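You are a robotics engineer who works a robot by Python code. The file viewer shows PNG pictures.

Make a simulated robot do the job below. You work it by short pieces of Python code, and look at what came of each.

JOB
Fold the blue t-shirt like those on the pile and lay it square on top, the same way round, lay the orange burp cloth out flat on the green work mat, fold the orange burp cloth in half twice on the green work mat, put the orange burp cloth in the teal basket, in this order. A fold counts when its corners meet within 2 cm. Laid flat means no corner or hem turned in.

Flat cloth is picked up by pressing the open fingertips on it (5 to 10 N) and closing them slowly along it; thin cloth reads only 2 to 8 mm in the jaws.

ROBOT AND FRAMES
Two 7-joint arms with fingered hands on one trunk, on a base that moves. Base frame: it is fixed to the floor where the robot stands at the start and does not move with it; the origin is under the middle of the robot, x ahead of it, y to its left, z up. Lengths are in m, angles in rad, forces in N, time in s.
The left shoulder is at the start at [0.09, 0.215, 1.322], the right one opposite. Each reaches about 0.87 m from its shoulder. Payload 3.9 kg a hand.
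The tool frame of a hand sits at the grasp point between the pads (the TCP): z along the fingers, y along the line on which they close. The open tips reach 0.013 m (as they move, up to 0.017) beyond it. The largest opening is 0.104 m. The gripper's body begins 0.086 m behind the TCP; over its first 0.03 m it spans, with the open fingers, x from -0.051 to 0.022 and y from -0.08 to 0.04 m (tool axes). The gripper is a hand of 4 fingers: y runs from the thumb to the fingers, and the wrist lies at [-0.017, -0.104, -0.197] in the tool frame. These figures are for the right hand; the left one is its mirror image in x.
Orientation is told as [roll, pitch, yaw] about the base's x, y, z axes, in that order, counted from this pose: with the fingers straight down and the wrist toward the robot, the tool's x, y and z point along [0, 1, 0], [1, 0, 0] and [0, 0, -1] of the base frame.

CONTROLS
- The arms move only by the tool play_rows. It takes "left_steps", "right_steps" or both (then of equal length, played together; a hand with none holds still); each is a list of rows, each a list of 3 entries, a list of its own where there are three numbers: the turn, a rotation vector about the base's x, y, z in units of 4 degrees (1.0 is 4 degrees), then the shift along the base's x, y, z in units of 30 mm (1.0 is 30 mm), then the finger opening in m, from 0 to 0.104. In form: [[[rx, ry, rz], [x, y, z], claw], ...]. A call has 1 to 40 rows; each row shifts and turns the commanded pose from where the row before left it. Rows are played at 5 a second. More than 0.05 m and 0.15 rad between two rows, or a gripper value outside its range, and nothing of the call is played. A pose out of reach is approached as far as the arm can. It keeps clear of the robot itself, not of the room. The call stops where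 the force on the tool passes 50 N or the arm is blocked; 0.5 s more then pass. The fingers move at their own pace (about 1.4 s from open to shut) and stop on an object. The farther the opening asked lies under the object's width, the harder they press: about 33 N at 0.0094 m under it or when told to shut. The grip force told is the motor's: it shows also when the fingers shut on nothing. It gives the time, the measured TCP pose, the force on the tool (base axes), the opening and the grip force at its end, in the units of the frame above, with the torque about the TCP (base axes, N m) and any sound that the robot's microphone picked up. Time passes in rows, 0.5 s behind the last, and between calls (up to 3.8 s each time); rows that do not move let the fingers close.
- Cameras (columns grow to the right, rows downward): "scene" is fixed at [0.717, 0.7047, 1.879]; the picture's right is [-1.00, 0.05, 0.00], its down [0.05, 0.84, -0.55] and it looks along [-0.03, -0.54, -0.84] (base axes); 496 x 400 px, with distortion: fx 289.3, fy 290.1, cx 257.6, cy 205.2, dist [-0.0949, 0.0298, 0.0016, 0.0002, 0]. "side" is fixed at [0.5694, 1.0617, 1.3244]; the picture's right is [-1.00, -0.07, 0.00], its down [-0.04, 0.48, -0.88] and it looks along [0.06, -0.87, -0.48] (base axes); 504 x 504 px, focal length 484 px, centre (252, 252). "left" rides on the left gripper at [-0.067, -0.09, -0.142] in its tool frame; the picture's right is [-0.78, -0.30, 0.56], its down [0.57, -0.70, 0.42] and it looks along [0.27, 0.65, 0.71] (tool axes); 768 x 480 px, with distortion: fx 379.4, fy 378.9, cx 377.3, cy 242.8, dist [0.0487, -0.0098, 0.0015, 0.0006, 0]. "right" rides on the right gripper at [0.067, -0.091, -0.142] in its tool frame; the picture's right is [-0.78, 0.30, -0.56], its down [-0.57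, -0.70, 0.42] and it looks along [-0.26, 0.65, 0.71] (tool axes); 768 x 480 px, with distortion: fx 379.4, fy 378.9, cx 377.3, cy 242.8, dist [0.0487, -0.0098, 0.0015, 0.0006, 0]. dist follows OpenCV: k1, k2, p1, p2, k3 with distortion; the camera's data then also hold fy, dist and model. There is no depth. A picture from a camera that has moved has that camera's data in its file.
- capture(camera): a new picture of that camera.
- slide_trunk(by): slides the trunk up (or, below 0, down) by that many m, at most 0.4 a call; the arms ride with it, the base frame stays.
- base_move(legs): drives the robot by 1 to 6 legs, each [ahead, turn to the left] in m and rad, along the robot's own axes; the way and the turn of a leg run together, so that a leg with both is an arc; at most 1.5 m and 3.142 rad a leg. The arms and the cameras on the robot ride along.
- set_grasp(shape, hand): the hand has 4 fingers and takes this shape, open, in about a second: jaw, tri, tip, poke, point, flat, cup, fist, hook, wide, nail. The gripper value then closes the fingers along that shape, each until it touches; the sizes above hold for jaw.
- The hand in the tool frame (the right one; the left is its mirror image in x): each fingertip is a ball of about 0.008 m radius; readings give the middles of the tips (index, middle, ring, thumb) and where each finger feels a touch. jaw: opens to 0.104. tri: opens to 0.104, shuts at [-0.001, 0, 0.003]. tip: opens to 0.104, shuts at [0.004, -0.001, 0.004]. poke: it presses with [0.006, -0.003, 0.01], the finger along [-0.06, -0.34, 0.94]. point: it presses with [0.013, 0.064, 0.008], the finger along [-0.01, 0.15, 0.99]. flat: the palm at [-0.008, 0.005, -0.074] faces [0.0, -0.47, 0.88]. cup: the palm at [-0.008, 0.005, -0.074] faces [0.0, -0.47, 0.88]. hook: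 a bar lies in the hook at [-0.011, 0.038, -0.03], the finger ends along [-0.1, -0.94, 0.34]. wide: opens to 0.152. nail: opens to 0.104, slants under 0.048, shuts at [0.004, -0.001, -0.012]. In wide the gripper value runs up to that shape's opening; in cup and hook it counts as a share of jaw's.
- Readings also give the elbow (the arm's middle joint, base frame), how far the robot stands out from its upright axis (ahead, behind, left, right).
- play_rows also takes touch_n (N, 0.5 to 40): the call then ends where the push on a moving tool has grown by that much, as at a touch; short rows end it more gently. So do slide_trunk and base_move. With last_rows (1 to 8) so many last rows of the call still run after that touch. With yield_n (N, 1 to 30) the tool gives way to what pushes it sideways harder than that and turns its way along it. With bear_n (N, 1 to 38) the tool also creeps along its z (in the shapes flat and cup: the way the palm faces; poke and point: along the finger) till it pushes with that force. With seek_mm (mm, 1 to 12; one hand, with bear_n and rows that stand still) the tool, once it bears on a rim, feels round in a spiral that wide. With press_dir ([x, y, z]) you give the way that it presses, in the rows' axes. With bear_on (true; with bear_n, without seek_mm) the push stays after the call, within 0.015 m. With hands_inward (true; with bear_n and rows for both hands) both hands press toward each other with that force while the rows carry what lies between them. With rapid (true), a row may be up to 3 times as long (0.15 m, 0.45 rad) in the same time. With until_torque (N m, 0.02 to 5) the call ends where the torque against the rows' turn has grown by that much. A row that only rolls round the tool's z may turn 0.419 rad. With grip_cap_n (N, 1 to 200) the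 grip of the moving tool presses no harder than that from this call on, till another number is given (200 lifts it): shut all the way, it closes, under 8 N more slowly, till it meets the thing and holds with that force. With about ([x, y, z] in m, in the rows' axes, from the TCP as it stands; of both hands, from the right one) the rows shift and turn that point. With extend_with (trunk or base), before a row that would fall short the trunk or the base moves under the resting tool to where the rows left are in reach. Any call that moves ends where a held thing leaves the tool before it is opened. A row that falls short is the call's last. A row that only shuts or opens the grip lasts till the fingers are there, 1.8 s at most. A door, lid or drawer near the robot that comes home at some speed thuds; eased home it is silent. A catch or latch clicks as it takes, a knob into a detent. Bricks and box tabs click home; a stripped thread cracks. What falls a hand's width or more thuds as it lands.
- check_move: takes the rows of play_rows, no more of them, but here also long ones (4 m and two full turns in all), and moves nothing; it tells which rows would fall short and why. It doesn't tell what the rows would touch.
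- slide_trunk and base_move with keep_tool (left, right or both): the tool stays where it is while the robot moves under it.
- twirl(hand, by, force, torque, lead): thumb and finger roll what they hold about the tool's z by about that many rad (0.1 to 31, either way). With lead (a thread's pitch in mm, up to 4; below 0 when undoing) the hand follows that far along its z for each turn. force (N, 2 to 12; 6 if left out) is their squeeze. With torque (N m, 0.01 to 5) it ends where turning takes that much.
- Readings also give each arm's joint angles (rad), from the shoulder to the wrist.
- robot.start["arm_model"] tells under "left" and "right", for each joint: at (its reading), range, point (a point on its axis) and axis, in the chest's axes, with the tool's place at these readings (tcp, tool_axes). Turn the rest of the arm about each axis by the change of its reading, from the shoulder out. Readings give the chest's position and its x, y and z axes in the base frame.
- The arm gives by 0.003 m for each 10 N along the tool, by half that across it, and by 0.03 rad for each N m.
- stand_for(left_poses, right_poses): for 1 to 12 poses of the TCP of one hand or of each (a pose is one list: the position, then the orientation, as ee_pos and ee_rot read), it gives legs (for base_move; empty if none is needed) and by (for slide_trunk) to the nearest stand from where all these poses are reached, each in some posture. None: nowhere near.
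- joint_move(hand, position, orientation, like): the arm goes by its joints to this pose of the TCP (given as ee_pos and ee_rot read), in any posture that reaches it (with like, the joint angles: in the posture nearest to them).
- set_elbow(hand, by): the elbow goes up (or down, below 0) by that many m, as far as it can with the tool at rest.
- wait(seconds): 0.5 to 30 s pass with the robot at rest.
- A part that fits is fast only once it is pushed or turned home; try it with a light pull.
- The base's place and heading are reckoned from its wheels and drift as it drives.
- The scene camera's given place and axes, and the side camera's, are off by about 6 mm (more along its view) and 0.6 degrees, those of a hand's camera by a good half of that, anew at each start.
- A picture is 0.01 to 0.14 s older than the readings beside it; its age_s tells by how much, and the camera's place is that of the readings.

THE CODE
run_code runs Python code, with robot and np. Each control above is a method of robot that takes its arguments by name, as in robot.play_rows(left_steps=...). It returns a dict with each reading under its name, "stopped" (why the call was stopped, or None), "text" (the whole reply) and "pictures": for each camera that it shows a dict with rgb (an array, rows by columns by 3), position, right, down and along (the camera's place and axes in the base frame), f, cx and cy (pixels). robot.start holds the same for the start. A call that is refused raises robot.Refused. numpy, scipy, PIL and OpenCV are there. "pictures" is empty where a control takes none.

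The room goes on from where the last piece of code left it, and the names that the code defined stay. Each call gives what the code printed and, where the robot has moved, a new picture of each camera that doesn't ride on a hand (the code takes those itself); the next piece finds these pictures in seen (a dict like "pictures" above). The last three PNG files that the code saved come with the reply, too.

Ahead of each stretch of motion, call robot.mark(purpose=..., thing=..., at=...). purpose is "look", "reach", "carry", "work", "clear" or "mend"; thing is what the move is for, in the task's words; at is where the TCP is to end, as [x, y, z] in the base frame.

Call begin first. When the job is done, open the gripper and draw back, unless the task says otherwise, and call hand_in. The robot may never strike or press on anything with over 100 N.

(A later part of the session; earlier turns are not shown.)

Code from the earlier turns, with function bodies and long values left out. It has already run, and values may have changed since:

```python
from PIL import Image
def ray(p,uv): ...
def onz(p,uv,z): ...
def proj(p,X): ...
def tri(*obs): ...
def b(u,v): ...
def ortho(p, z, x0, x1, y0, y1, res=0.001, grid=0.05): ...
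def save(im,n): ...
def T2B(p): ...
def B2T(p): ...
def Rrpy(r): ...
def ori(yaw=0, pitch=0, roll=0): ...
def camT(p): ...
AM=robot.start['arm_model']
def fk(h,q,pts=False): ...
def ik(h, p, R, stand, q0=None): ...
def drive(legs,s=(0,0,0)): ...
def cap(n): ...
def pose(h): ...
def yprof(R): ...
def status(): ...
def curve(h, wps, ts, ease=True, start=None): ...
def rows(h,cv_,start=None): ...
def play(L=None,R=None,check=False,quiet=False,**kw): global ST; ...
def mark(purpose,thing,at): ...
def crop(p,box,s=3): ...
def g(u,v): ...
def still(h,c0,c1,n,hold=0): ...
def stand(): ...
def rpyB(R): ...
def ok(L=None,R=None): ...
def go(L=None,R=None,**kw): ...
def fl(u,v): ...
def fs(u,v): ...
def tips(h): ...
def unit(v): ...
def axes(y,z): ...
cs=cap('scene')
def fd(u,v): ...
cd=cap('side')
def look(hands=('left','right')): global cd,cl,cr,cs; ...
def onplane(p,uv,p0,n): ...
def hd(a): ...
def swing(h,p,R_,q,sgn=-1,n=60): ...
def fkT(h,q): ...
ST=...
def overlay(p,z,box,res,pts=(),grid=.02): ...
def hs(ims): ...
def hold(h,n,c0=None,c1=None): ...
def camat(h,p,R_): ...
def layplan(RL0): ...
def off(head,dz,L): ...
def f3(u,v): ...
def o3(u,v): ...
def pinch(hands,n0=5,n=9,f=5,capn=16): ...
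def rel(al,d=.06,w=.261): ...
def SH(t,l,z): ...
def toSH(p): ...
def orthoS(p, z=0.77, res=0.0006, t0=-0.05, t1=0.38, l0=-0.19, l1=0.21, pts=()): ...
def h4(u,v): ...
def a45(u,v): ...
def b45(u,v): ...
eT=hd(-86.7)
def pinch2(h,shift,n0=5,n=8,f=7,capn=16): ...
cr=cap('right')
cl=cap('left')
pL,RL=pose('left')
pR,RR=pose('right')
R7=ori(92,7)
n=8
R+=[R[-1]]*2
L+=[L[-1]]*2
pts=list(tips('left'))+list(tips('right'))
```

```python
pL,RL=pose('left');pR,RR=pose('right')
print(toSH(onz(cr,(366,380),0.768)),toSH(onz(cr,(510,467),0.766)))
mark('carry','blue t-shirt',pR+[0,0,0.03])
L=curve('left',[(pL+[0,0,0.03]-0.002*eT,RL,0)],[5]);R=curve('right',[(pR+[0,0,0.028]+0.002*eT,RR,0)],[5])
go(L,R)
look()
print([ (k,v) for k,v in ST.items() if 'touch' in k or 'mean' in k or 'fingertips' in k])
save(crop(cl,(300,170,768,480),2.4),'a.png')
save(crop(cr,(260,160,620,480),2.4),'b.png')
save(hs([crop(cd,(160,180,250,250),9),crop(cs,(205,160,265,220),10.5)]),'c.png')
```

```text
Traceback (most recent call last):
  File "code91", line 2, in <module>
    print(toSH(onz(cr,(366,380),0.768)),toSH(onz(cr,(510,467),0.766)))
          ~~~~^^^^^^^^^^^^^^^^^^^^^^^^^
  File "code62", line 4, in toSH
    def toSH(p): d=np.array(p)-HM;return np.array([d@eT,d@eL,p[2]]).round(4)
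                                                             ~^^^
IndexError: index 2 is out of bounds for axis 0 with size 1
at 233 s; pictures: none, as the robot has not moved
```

```python
def oz(c,uv,z): return np.array(onz(c,uv,z)).reshape(-1,3)[0]
pL,RL=pose('left');pR,RR=pose('right')
print(toSH(oz(cr,(366,380),0.768)),toSH(oz(cr,(510,467),0.766)))
mark('carry','blue t-shirt',pR+[0,0,0.03])
L=curve('left',[(pL+[0,0,0.03]-0.002*eT,RL,0)],[5]);R=curve('right',[(pR+[0,0,0.028]+0.002*eT,RR,0)],[5])
go(L,R)
look()
print([ (k,v) for k,v in ST.items() if 'touch' in k or 'mean' in k or 'fingertips' in k])
save(crop(cl,(300,170,768,480),2.4),'a.png')
save(crop(cr,(260,160,620,480),2.4),'b.png')
save(hs([crop(cd,(160,180,250,250),9),crop(cs,(205,160,265,220),10.5)]),'c.png')
```

```text
[ 0.3065 -0.0498  0.768 ] [0.3057 0.0453 0.766 ]
t 234.4 stopped None
left [ 0.8283 -0.2055  0.8037] ypr [-87.   -1.    0.2] F [-0.7 -0.4  1.3] w 0.0 gf 20.2 elb [0.53 0.07 1.03] q [0.805, 0.244, -0.681, 1.159, 1.152, -1.203, -0.864]
right [ 0.7209 -0.2101  0.806 ] ypr [92.1  7.1  0.1] F [-0.5  0.1 -0.4] w 0.0 gf 19.8 elb [ 0.53 -0.56  1.15] q [1.098, 0.911, -1.456, 1.726, 1.974, -0.625, -0.983]
[('left_fingertips', [[-0.0068, 0.0027, 0.004], [0.0109, 0.0005, 0.0045], [0.029, -0.0005, 0.0], [0.0008, -0.0156, 0.0031]]), ('right_fingertips', [[0.007, 0.0044, 0.0054], [-0.0112, 0.0058, 0.0041], [-0.0295, 0.0011, 0.0011], [-0.0025, -0.0098, 0.0045]])]
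at 235 s; pictures: scene, side, a.png, b.png, c.png
```

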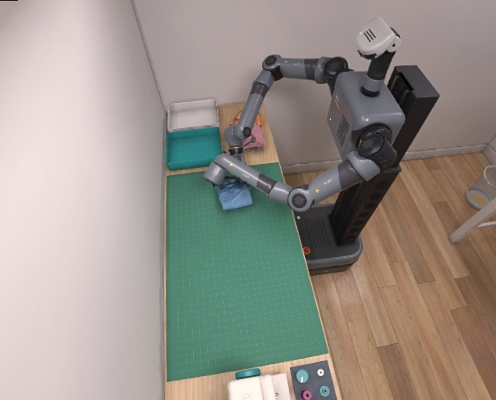

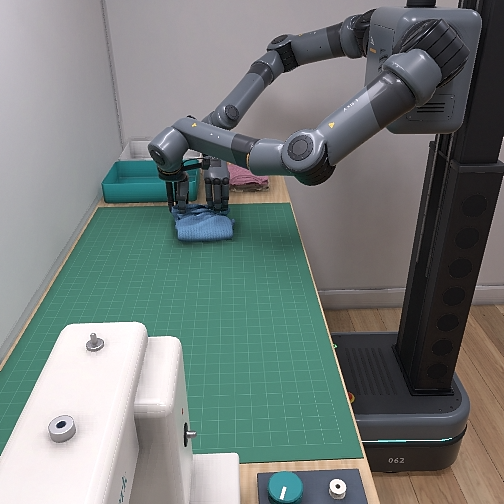

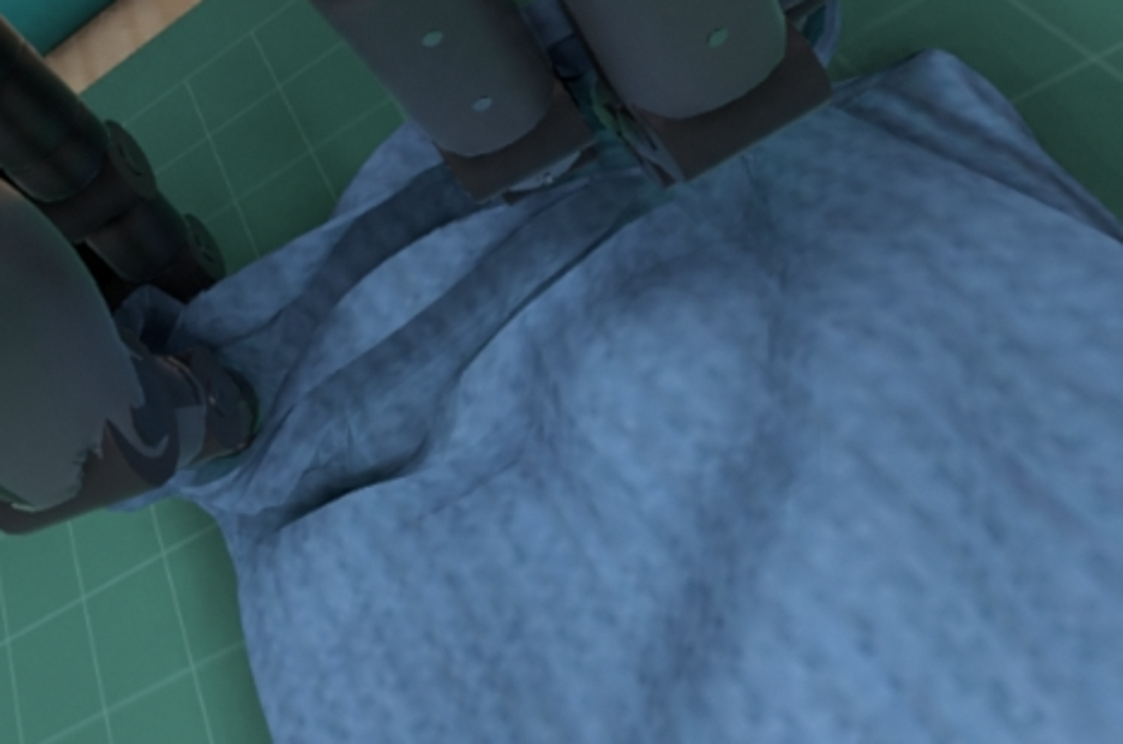

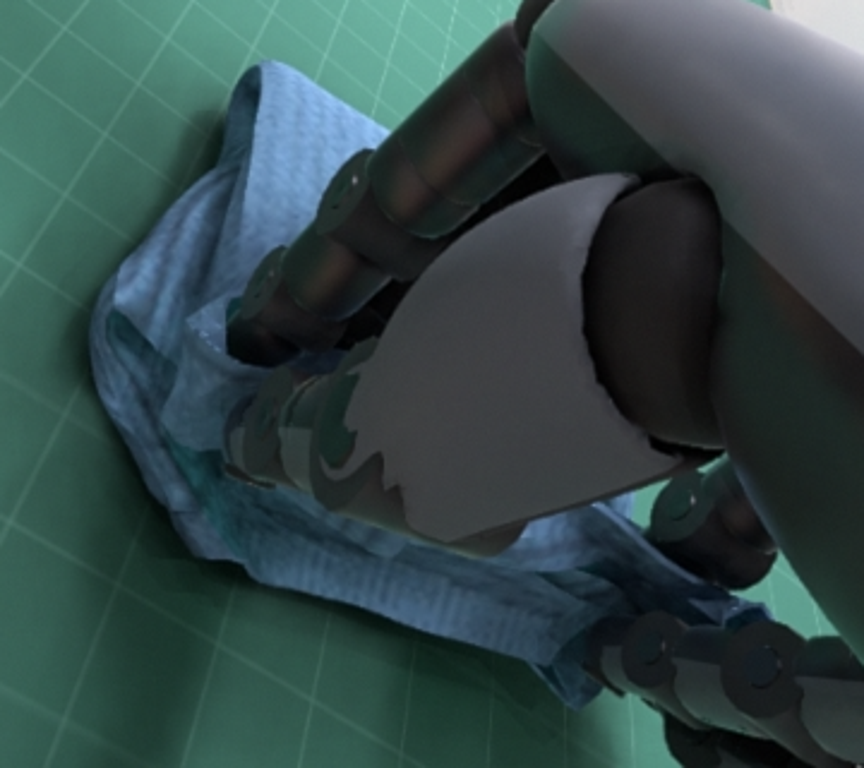

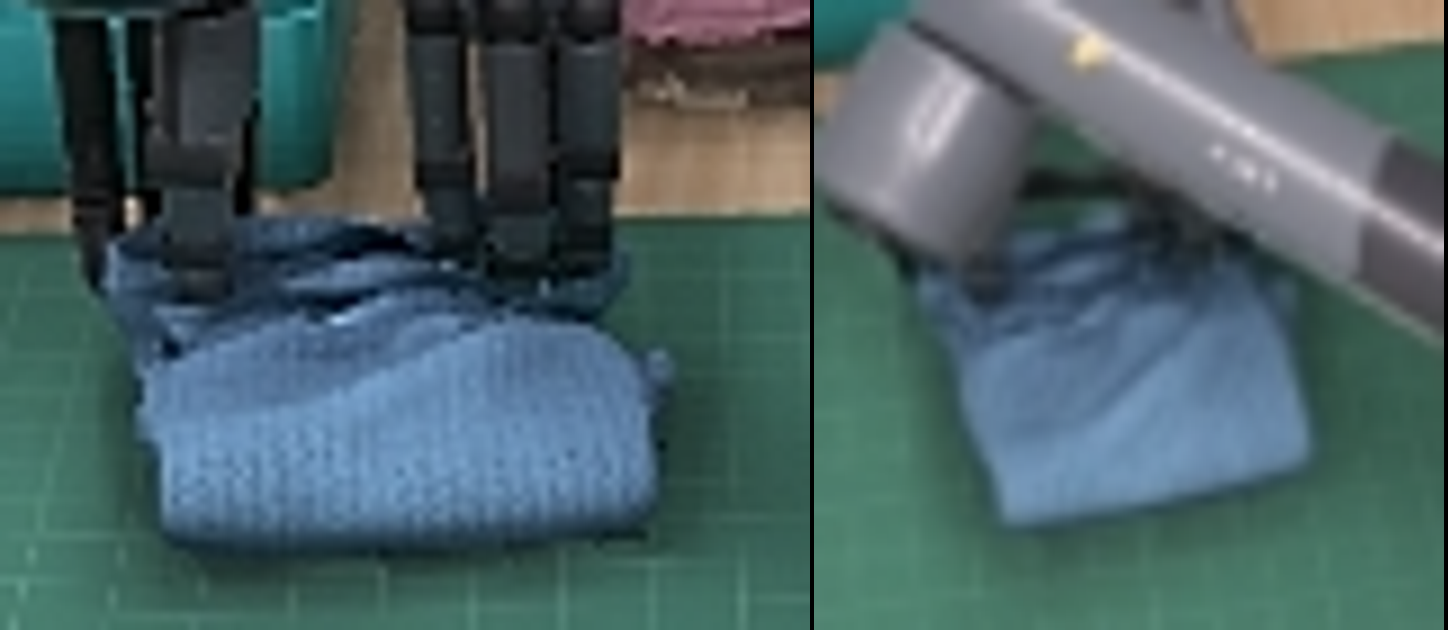

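```python
def alongray(c,uv,zs): return [toSH(oz(c,uv,z)).round(3).tolist() for z in zs]
zs=(0.766,0.775,0.785,0.795)
for nm,uv in (('far tip',(575,707)),('near tip',(195,555)),('near tip2',(258,583)),('mid',(420,628)),('A',(92,350))):
    print(nm,alongray(cr,(260+uv[0]/2.4,160+uv[1]/2.4),zs))
pts=list(tips('left'))+list(tips('right'));print([toSH(p).round(3) for p in pts])
save(crop(cr,(280,250,600,480),4.5),'a.png')
save(crop(cl,(300,120,768,330),3.2),'b.png')
im=cr['rgb'].astype(float);save(np.clip(255*(np.array(Image.fromarray(cr['rgb']).crop((280,250,600,480)).resize((1440,1035),Image.BICUBIC))/120.)**0.8,0,255).astype(np.uint8),'a.png')
```

```text
far tip [[0.291, 0.067, 0.766], [0.296, 0.057, 0.775], [0.302, 0.045, 0.785], [0.308, 0.034, 0.795]]
near tip [[0.305, -0.046, 0.766], [0.31, -0.05, 0.775], [0.315, -0.055, 0.785], [0.32, -0.06, 0.795]]
near tip2 [[0.304, -0.03, 0.766], [0.309, -0.035, 0.775], [0.314, -0.041, 0.785], [0.319, -0.046, 0.795]]
mid [[0.294, 0.016, 0.766], [0.299, 0.008, 0.775], [0.305, -0.0, 0.785], [0.311, -0.009, 0.795]]
A [[0.276, -0.084, 0.766], [0.282, -0.086, 0.775], [0.289, -0.089, 0.785], [0.296, -0.092, 0.795]]
[array([0.29 , 0.042, 0.8  ]), array([0.288, 0.06 , 0.799]), array([0.287, 0.078, 0.804]), array([0.272, 0.05 , 0.801]), array([ 0.28 , -0.065,  0.801]), array([ 0.28 , -0.047,  0.803]), array([ 0.285, -0.029,  0.805]), array([ 0.295, -0.056,  0.8  ])]
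at 235 s; pictures: b.png, a.png
```

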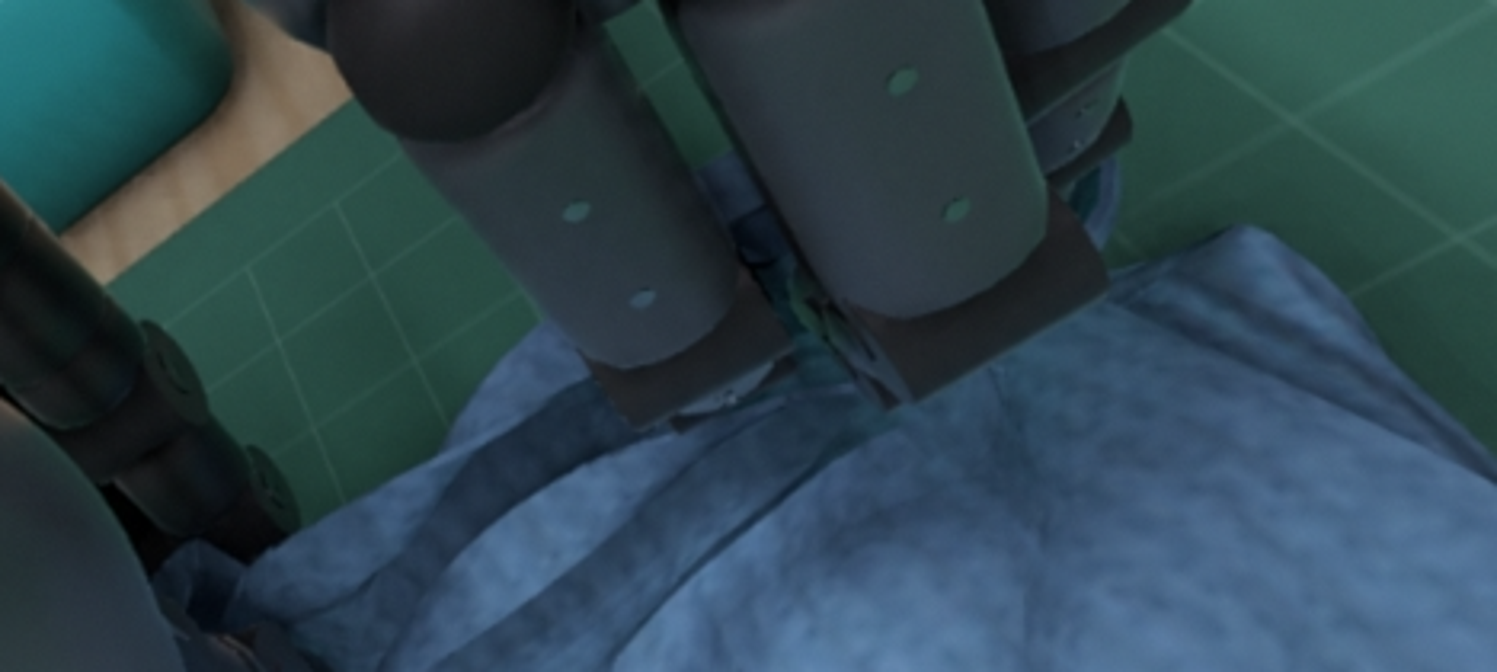

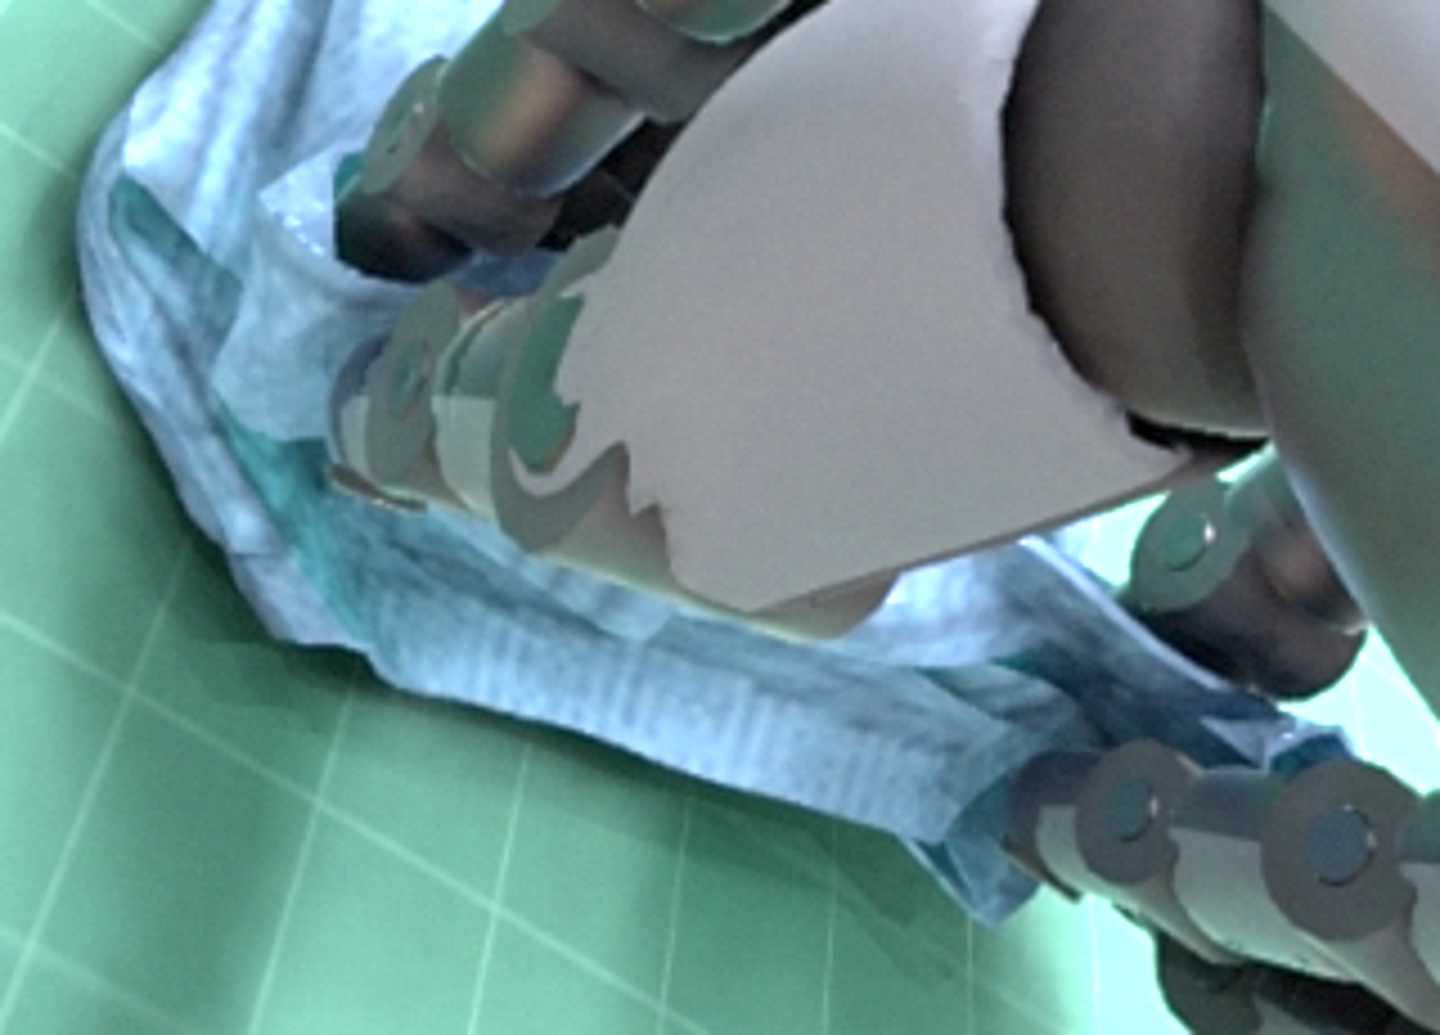

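```python
pR=SH(0.288,-0.057,0.783)
mark('mend','blue t-shirt',pR)
R=curve('right',[(SH(0.290,-0.057,0.811),ori(92,10),0.044),(pR,ori(92,11),0.044)],[4,8])
go(None,R)
look()
pts=list(tips('right'));print([toSH(p).round(3) for p in pts])
def bright(c,box,s=4,g=130.):
    return np.clip(255*(crop(c,box,s)/g)**0.8,0,255).astype(np.uint8)
save(bright(cr,(260,180,620,480),3.4),'a.png')
save(crop(cl,(300,120,768,400),2.6),'b.png')
```

```text
t 236.8 stopped None
left [ 0.8282 -0.2056  0.8037] ypr [-87.   -1.    0.2] F [-1.1 -0.7 -0.7] w 0.0 gf 19.9 elb [0.53 0.07 1.03] q [0.805, 0.244, -0.682, 1.159, 1.152, -1.203, -0.864]
right [ 0.7233 -0.2113  0.7809] ypr [92.1 11.1  0.3] F [0.3 0.3 0.8] w 0.0418 gf 0.1 elb [ 0.52 -0.56  1.12] q [0.986, 0.871, -1.372, 1.632, 2.051, -0.653, -1.147]
[array([ 0.256, -0.064,  0.783]), array([ 0.257, -0.045,  0.783]), array([ 0.258, -0.023,  0.786]), array([ 0.316, -0.057,  0.773])]
at 237 s; pictures: scene, side, a.png, b.png
```

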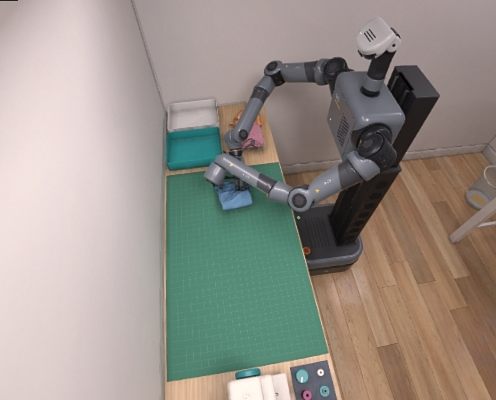

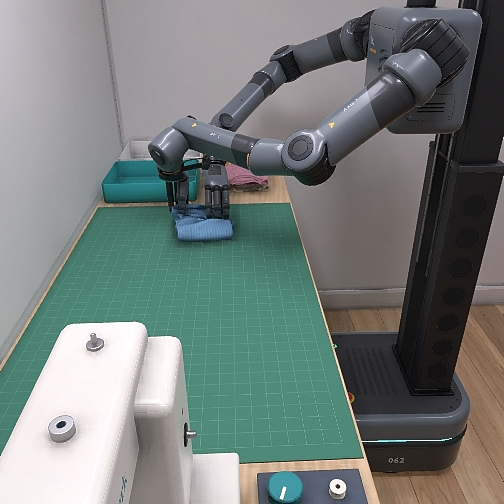

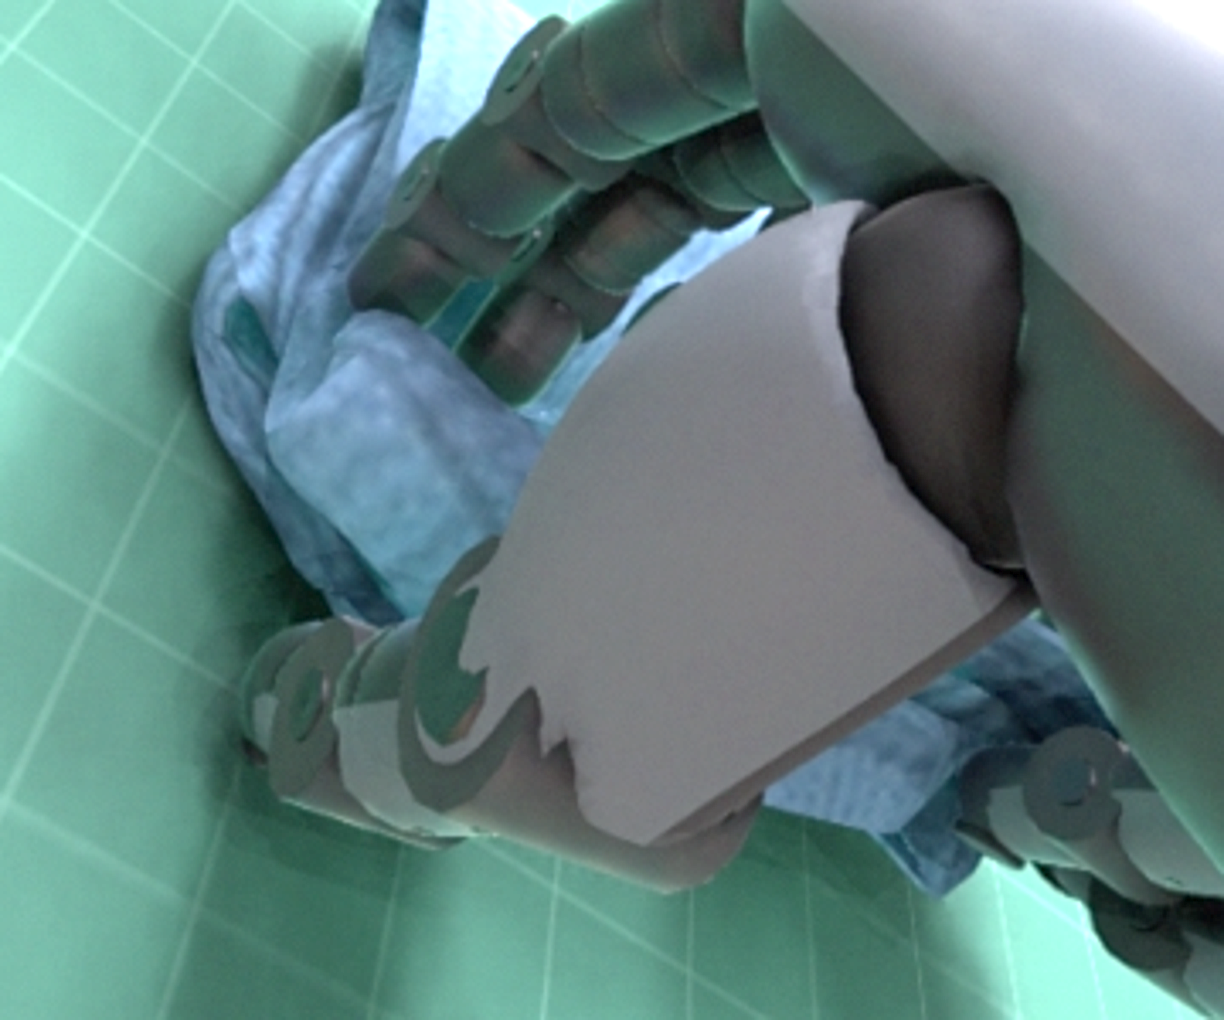

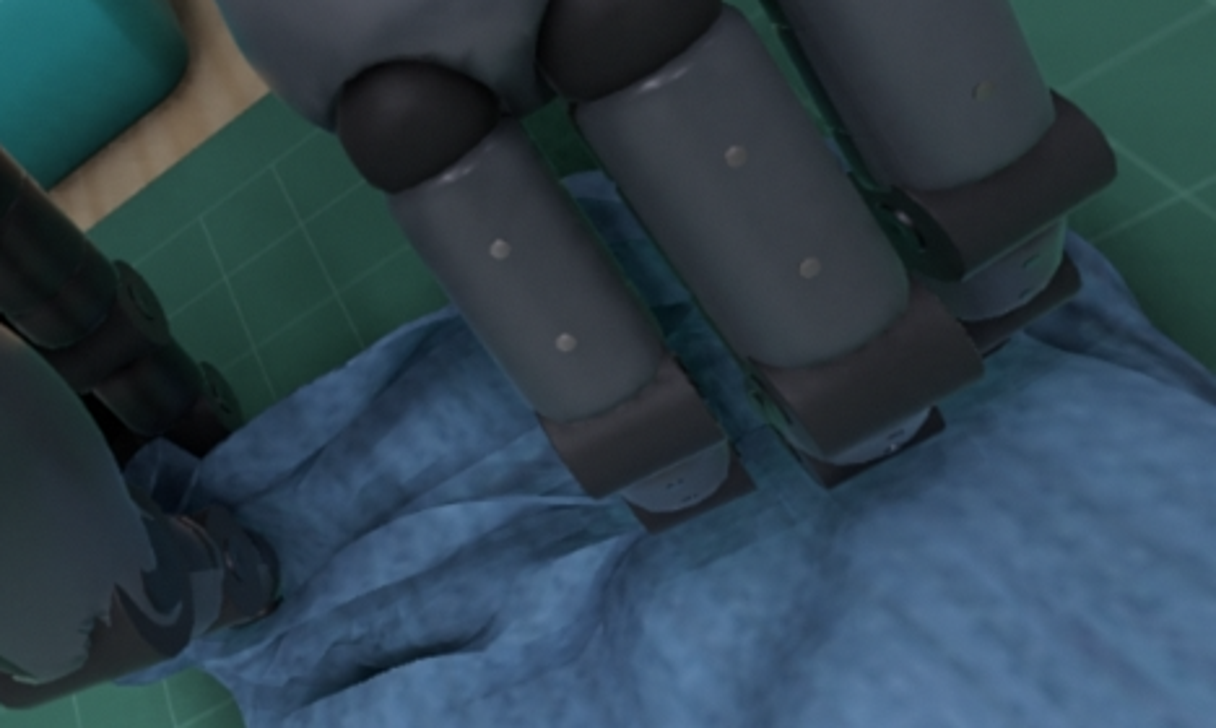

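```python
pR,RR=pose('right')
mark('mend','blue t-shirt',pR-0.013*eT)
n=9
R=[(pR+[0,0,-0.001],ori(92,10),0.044)]+[(pR+[0,0,-0.0015],ori(92,9),0.044)]*3
for k in range(1,n+1):
    f=k/n;w=0.044*(1-f);sep=max(w,0.004)+0.017
    pt=min(20,np.degrees(np.arcsin((0.0095-0.002*f)/sep)))
    R.append((pR+[0,0,-0.0015-0.001*f]-0.013*f*eT,ori(92,pt),w))
R+=[R[-1]]*2
play(None,R,bear_n=7,grip_cap_n=20)
look()
pts=list(tips('right'));print([toSH(p).round(3) for p in pts])
print([ (k,v) for k,v in ST.items() if 'touch' in k or 'mean' in k or 'fingertips' in k])
save(bright(cr,(260,180,620,480),3.4),'a.png')
save(crop(cl,(300,120,768,400),2.6),'b.png')
```

```text
t 240.2 stopped None
left [ 0.827  -0.2082  0.8047] ypr [-87.   -1.    0.2] F [-0.8  0.7  0.6] w 0.0 gf 19.8 elb [0.53 0.07 1.03] q [0.803, 0.244, -0.682, 1.161, 1.15, -1.203, -0.864]
right [ 0.7215 -0.2004  0.778 ] ypr [91.8 20.1  0. ] F [ 1.2 -2.2  6.7] w 0.0113 gf 20.0 elb [ 0.5  -0.56  1.09] q [0.841, 0.827, -1.21, 1.546, 2.178, -0.71, -1.36]
[array([ 0.264, -0.064,  0.78 ]), array([ 0.264, -0.046,  0.78 ]), array([ 0.268, -0.028,  0.78 ]), array([ 0.28 , -0.059,  0.778])]
[('left_mean force', [-0.37, -0.14, -0.2]), ('left_fingertips', [[-0.0068, 0.0027, 0.004], [0.0109, 0.0005, 0.0045], [0.029, -0.0005, 0.0], [0.0008, -0.0156, 0.0031]]), ('right_mean force', [0.37, -2.34, 7.27]), ('right_fingertips', [[0.0075, 0.0115, 0.0025], [-0.0111, 0.012, 0.0026], [-0.0291, 0.0087, 0.0011], [0.0014, -0.0037, -0.0009]])]
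at 240 s; pictures: scene, side, a.png, b.png
```

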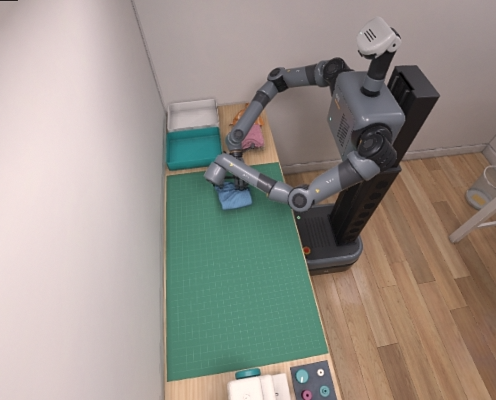

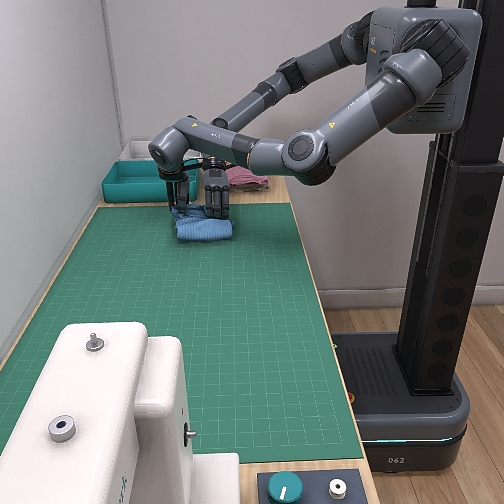

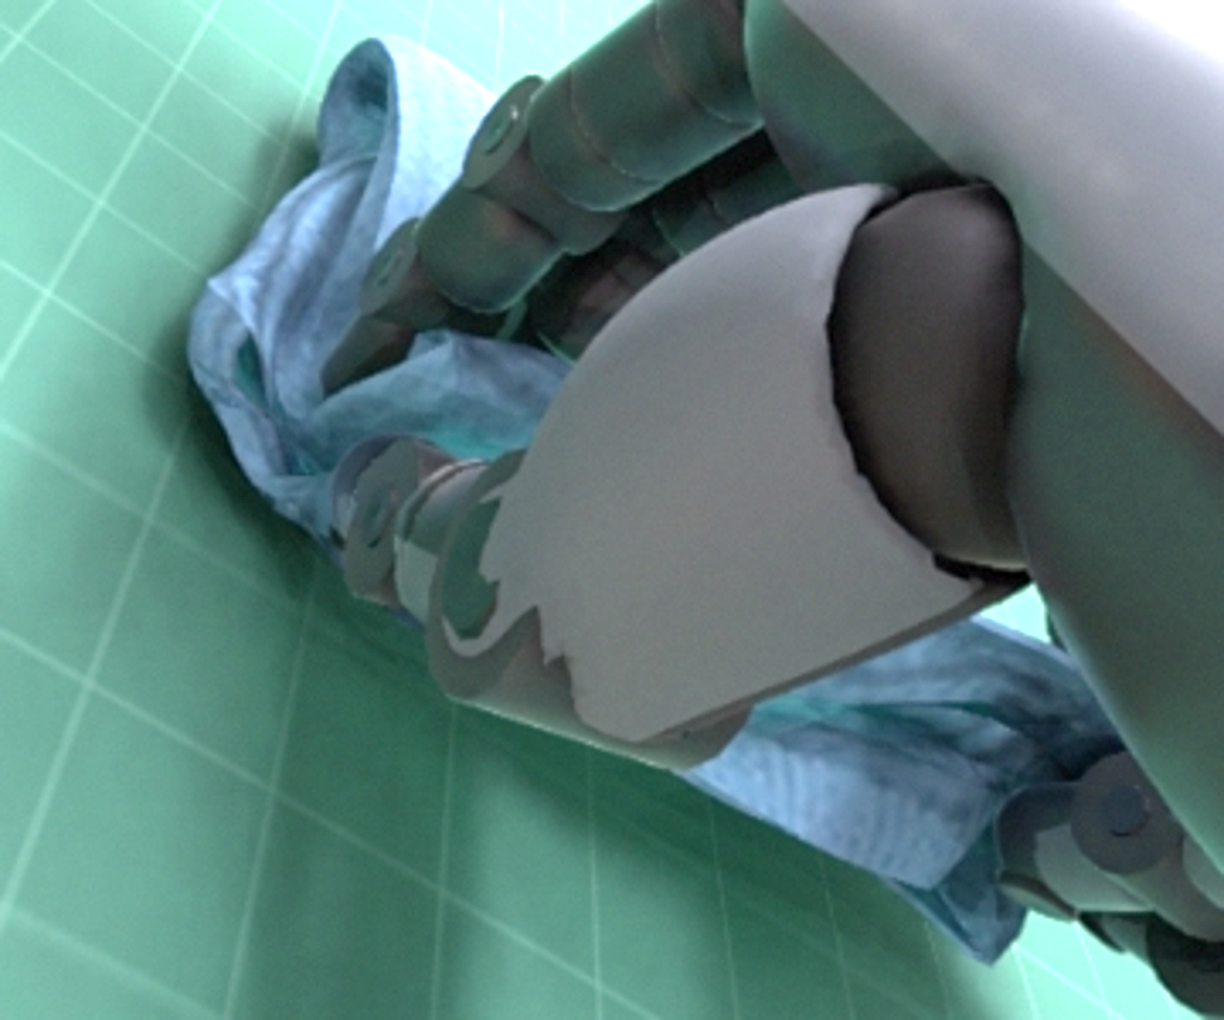

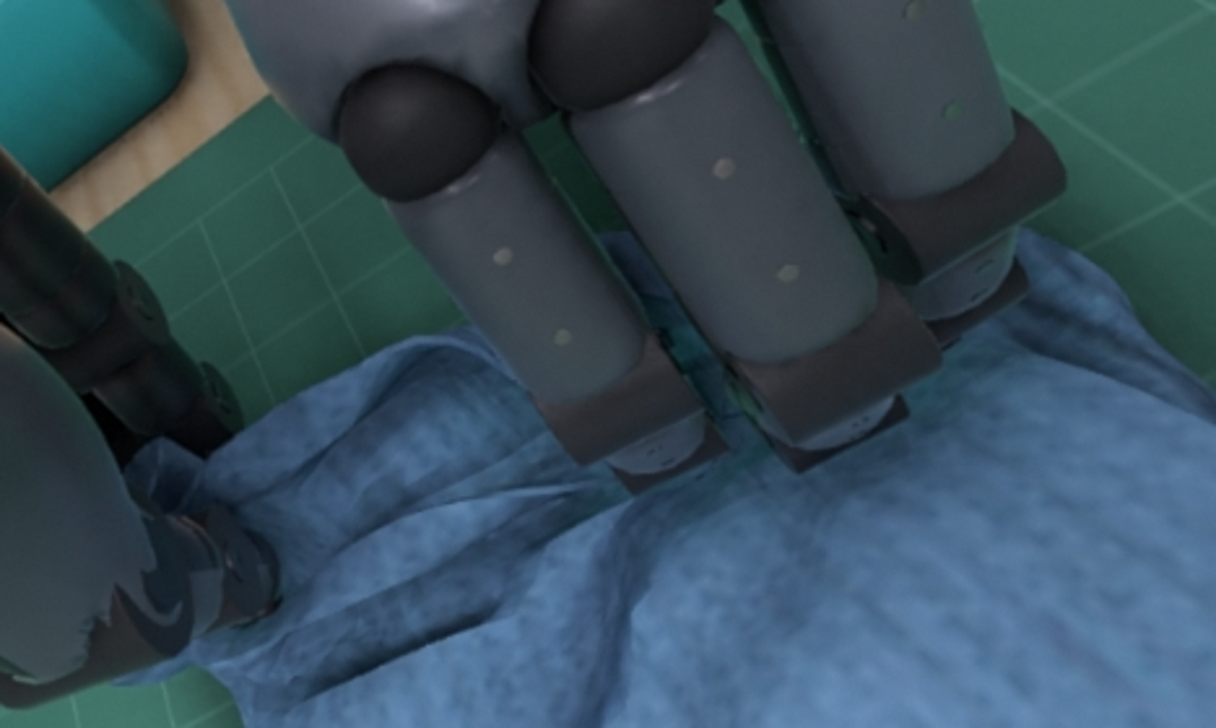

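```python
pL,RL=pose('left');pR,RR=pose('right')
mark('carry','blue t-shirt',SH(0.272,-0.057,0.825))
L=curve('left',[(SH(0.284,0.050,0.825),RL,0)],[6]);R=curve('right',[(SH(0.272,-0.057,0.822),ori(92,15),0)],[6])
go(L,R)
look()
print([ (k,v) for k,v in ST.items() if 'touch' in k or 'mean' in k or 'fingertips' in k])
save(bright(cr,(260,180,620,480),3.4),'a.png')
save(crop(cl,(300,120,768,400),2.6),'b.png')
save(hs([crop(cd,(160,180,250,250),9),crop(cs,(205,160,265,220),10.5)]),'c.png')
```

```text
t 241.7 stopped None
left [ 0.8304 -0.2013  0.8254] ypr [-87.   -1.    0.2] F [-0.3 -0.1  0.1] w 0.0 gf 19.8 elb [0.53 0.08 1.03] q [0.81, 0.271, -0.661, 1.213, 1.157, -1.244, -0.836]
right [ 0.7217 -0.1955  0.82  ] ypr [92.1 15.   0.2] F [-0.1  0.1 -0.3] w 0.0071 gf 20.3 elb [ 0.51 -0.57  1.13] q [0.972, 0.902, -1.29, 1.698, 2.07, -0.672, -1.121]
[('left_fingertips', [[-0.0068, 0.0027, 0.004], [0.0109, 0.0005, 0.0045], [0.029, -0.0005, 0.0], [0.0008, -0.0156, 0.0031]]), ('right_fingertips', [[0.0087, 0.0121, 0.004], [-0.0105, 0.0113, 0.004], [-0.0297, 0.0074, 0.001], [-0.0006, -0.0039, 0.0002]])]
at 242 s; pictures: scene, side, a.png, b.png, c.png
```

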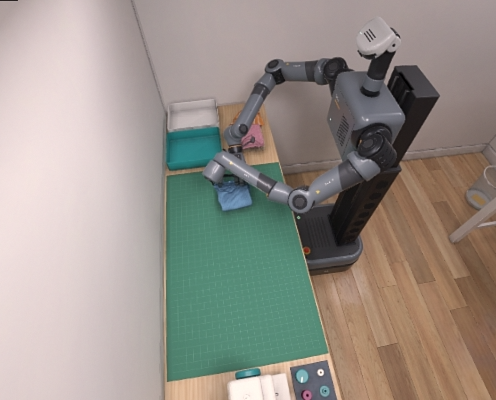

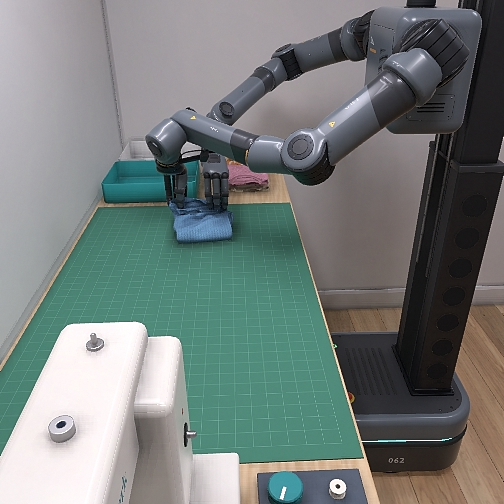

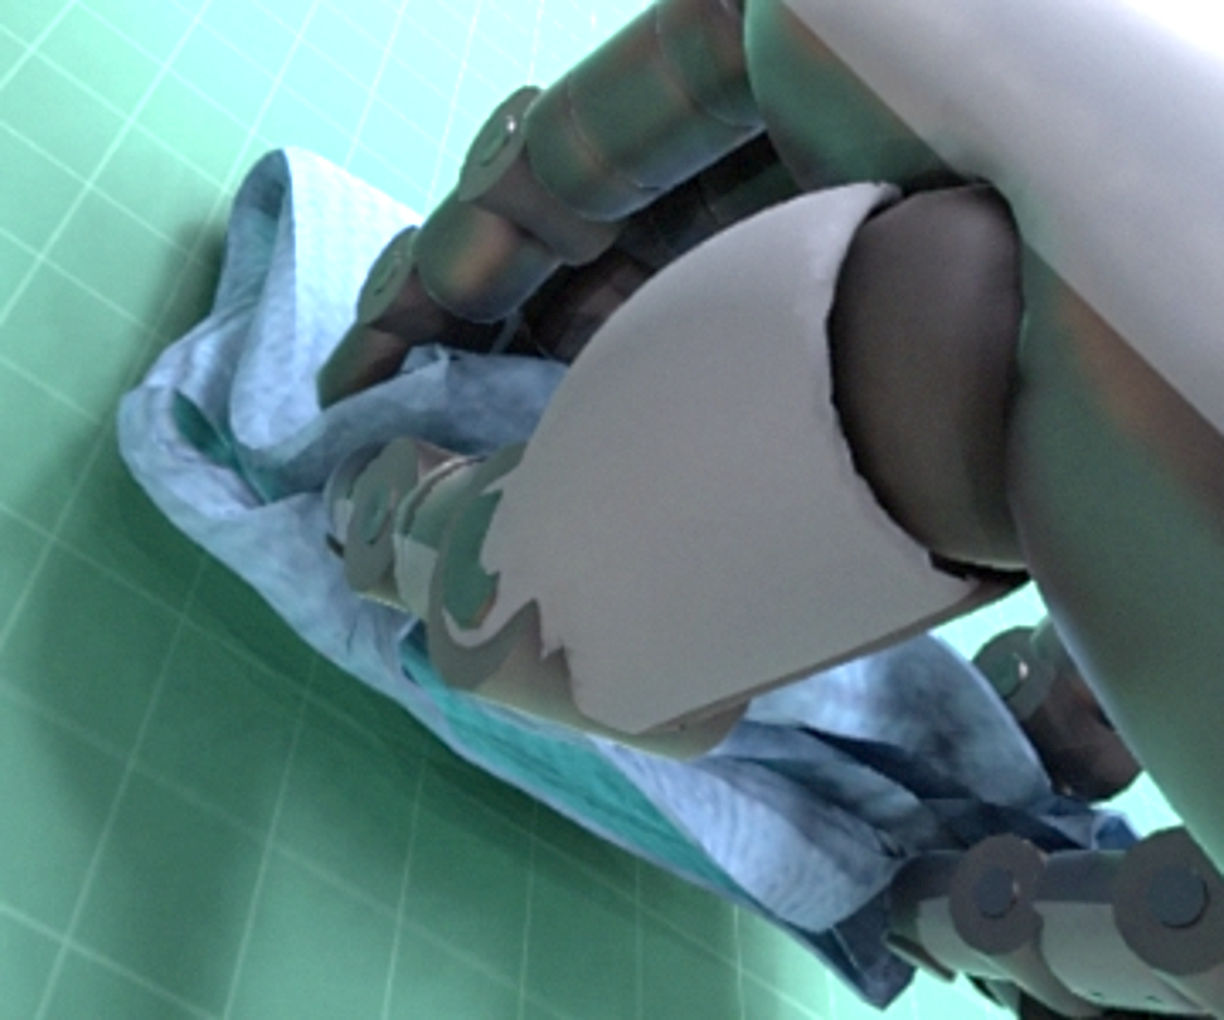

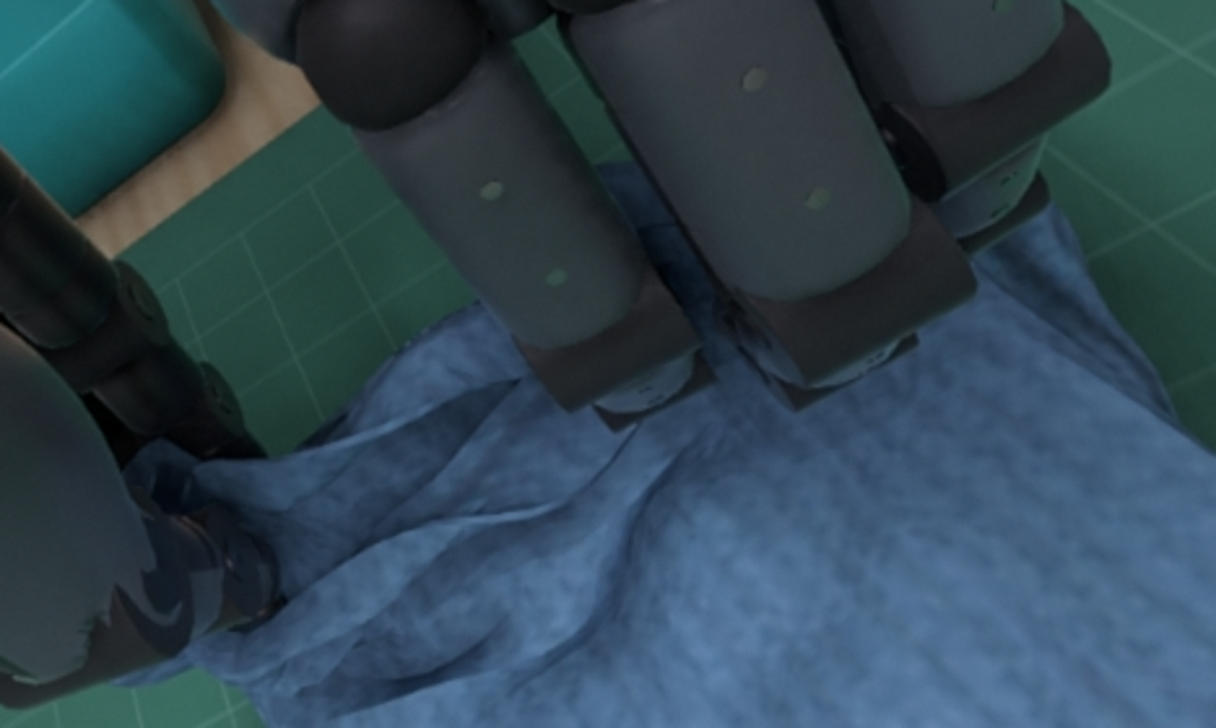

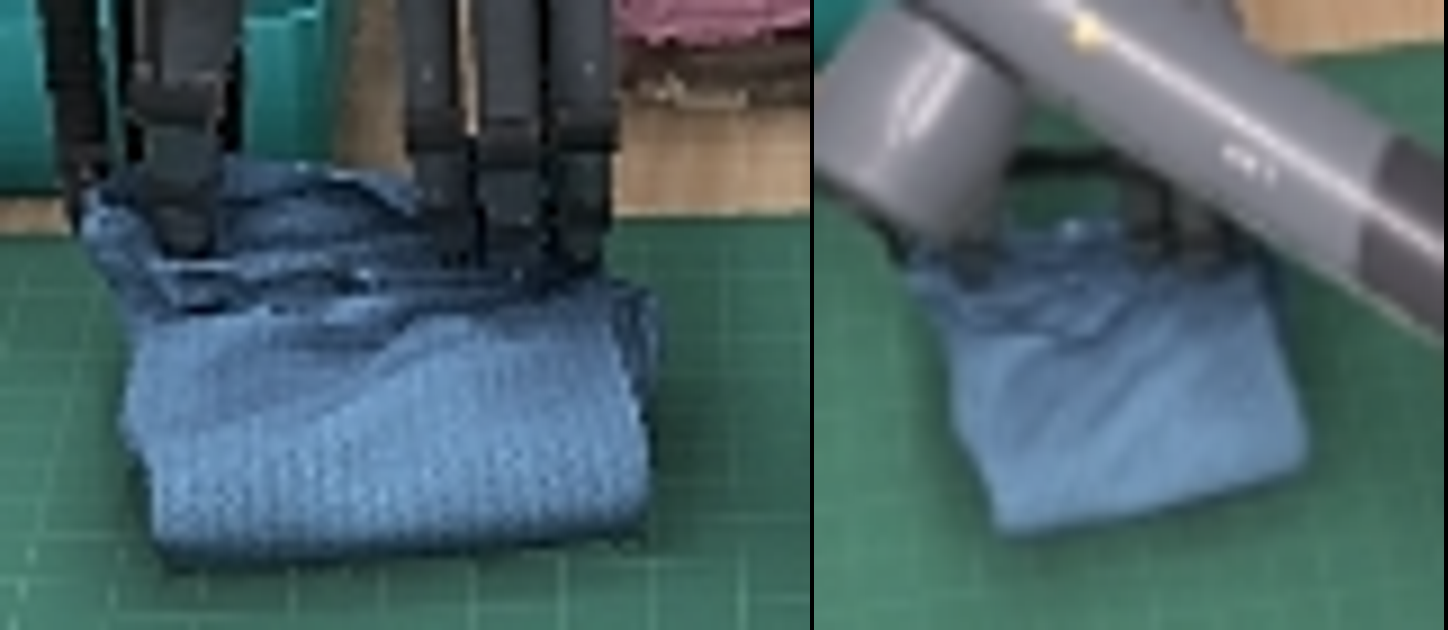

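```python
s0=stand();print(np.round(s0,3))
qL=np.array(ST['left_joint angles']);qR=np.array(ST['right_joint angles'])
print(np.array(AM['left']['range']).round(2).T,np.array(AM['right']['range']).round(2).T)
for dz in (0,-0.08,-0.15):
    s=(s0[0],s0[1],s0[2],s0[3]+dz)
    for yaw in (-90,-80):
      for pt in (15,25,35):
        print(dz,yaw,pt,ik('left',(0.717,-0.61,0.935),ori(yaw,pt),s,qL),ik('left',(0.717,-0.468,0.83),ori(yaw,pt),s,qL)[0])
    for pt in (10,0,-10,-20):
        print(dz,'R',pt,ik('right',(0.61,-0.61,0.925),ori(90,pt),s,qR),ik('right',(0.61,-0.478,0.83),ori(90,pt),s,qR))
```

```text
[ 0.221 -0.168 -0.021  1.209]
[[-1.15 -0.4  -2.57  0.03 -2.86 -2.01 -3.  ]
 [ 2.97  2.57  2.57  2.51  2.86  2.01  3.  ]] [[-1.15 -0.4  -2.57  0.03 -2.86 -2.01 -3.  ]
 [ 2.97  2.57  2.57  2.51  2.86  2.01  3.  ]]
0 -90 15 (np.float64(0.0227), array([ 1.56, -0.35, -1.33,  0.59,  1.88, -0.53, -0.57])) 0.0
0 -90 25 (np.float64(0.0127), array([ 1.47, -0.35, -1.2 ,  0.56,  1.99, -0.48, -0.84])) 0.0
0 -90 35 (np.float64(0.0081), array([ 1.37, -0.35, -1.04,  0.52,  2.14, -0.49, -1.18])) 0.0
0 -80 15 (np.float64(0.0115), array([ 1.59, -0.35, -1.47,  0.64,  1.72, -0.42, -0.16])) 0.0
0 -80 25 (np.float64(0.0001), array([ 1.38, -0.35, -1.21,  0.67,  1.47, -0.38, -0.32])) 0.0
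0 -80 35 (np.float64(0.0), array([ 1.12, -0.35, -0.96,  0.79,  1.27, -0.36, -0.53])) 0.0
0 R 10 (np.float64(0.0), array([ 0.87,  1.81, -1.28,  1.64,  2.69, -1.29, -1.91])) (np.float64(0.0), array([ 0.71,  1.63, -1.23,  1.9 ,  2.51, -0.89, -1.74]))
0 R 0 (np.float64(0.0), array([ 0.93,  1.87, -1.31,  1.81,  2.51, -1.17, -1.76])) (np.float64(0.0), array([ 0.82,  1.66, -1.33,  2.05,  2.23, -0.79, -1.47]))
0 R -10 (np.float64(0.0), array([ 0.96,  1.91, -1.31,  1.96,  2.28, -1.09, -1.57])) (np.float64(0.0), array([ 0.88,  1.66, -1.39,  2.17,  1.89, -0.76, -1.15]))
0 R -20 (np.float64(0.0), array([ 0.96,  1.92, -1.29,  2.09,  2.04, -1.05, -1.35])) (np.float64(0.0), array([ 0.89,  1.62, -1.41,  2.24,  1.57, -0.83, -0.85]))
-0.08 -90 15 (np.float64(0.0121), array([ 1.72, -0.35, -1.2 ,  0.52,  1.93, -0.67, -0.56])) 0.0
-0.08 -90 25 (np.float64(0.0002), array([ 1.57, -0.35, -0.97,  0.55,  1.79, -0.65, -0.71])) 0.0
-0.08 -90 35 (np.float64(0.0), array([ 1.28, -0.35, -0.72,  0.76,  1.47, -0.64, -0.79])) 0.0
-0.08 -80 15 (np.float64(0.0005), array([ 1.72, -0.35, -1.27,  0.59,  1.73, -0.6 , -0.22])) 0.0
-0.08 -80 25 (np.float64(0.0), array([ 1.3 , -0.35, -0.87,  0.85,  1.03, -0.65, -0.19])) 0.0
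-0.08 -80 35 (np.float64(0.0), array([ 1.1 , -0.35, -0.8 ,  0.97,  0.95, -0.55, -0.31])) 0.0
-0.08 R 10 (np.float64(0.0), array([ 1.02,  1.94, -1.28,  1.7 ,  2.72, -1.41, -1.79])) (np.float64(0.0), array([ 0.89,  1.8 , -1.26,  2.03,  2.59, -0.96, -1.66]))
-0.08 R 0 (np.float64(0.0), array([ 1.06,  1.98, -1.26,  1.85,  2.54, -1.32, -1.66])) (np.float64(0.0), array([ 0.94,  1.82, -1.28,  2.16,  2.33, -0.9 , -1.41]))
-0.08 R -10 (np.float64(0.0), array([ 1.07,  2.01, -1.23,  1.99,  2.35, -1.26, -1.51])) (np.float64(0.0), array([ 0.97,  1.81, -1.28,  2.27,  2.04, -0.9 , -1.13]))
-0.08 R -20 (np.float64(0.0), array([ 1.06,  2.02, -1.19,  2.11,  2.15, -1.23, -1.34])) (np.float64(0.0), array([ 0.99,  1.77, -1.29,  2.35,  1.77, -0.97, -0.88]))
-0.15 -90 15 (np.float64(0.009), array([ 1.85, -0.35, -1.05,  0.45,  1.89, -0.8 , -0.55])) 0.0
-0.15 -90 25 (np.float64(0.0), array([ 1.55, -0.35, -0.69,  0.67,  1.42, -0.8 , -0.54])) 0.0
-0.15 -90 35 (np.float64(0.0), array([ 1.32, -0.35, -0.6 ,  0.86,  1.29, -0.74, -0.61])) 0.0
-0.15 -80 15 (np.float64(0.0001), array([ 1.72, -0.35, -0.93,  0.62,  1.41, -0.8 , -0.17])) 0.0
-0.15 -80 25 (np.float64(0.0), array([ 1.38, -0.35, -0.73,  0.9 ,  0.98, -0.78, -0.14])) 0.0
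-0.15 -80 35 (np.float64(0.0), array([ 1.18, -0.35, -0.7 ,  1.04,  0.88, -0.67, -0.21])) 0.0
-0.15 R 10 (np.float64(0.0), array([-0.06,  1.32,  0.49,  1.72,  2.24, -1.87, -1.24])) (np.float64(0.0), array([ 1.03,  1.92, -1.25,  2.09,  2.65, -1.07, -1.57]))
-0.15 R 0 (np.float64(0.0), array([ 1.16,  2.04, -1.19,  1.83,  2.57, -1.47, -1.56])) (np.float64(0.0), array([ 1.06,  1.93, -1.22,  2.2 ,  2.43, -1.03, -1.35]))
-0.15 R -10 (np.float64(0.0), array([ 1.16,  2.06, -1.15,  1.96,  2.41, -1.43, -1.44])) (np.float64(0.0), array([ 1.07,  1.91, -1.18,  2.3 ,  2.19, -1.04, -1.12]))
-0.15 R -20 (np.float64(0.0), array([ 1.16,  2.07, -1.1 ,  2.08,  2.24, -1.41, -1.31])) (np.float64(0.0), array([ 1.08,  1.87, -1.17,  2.38,  1.96, -1.1 , -0.9 ]))
at 242 s; pictures: none, as the robot has not moved
```

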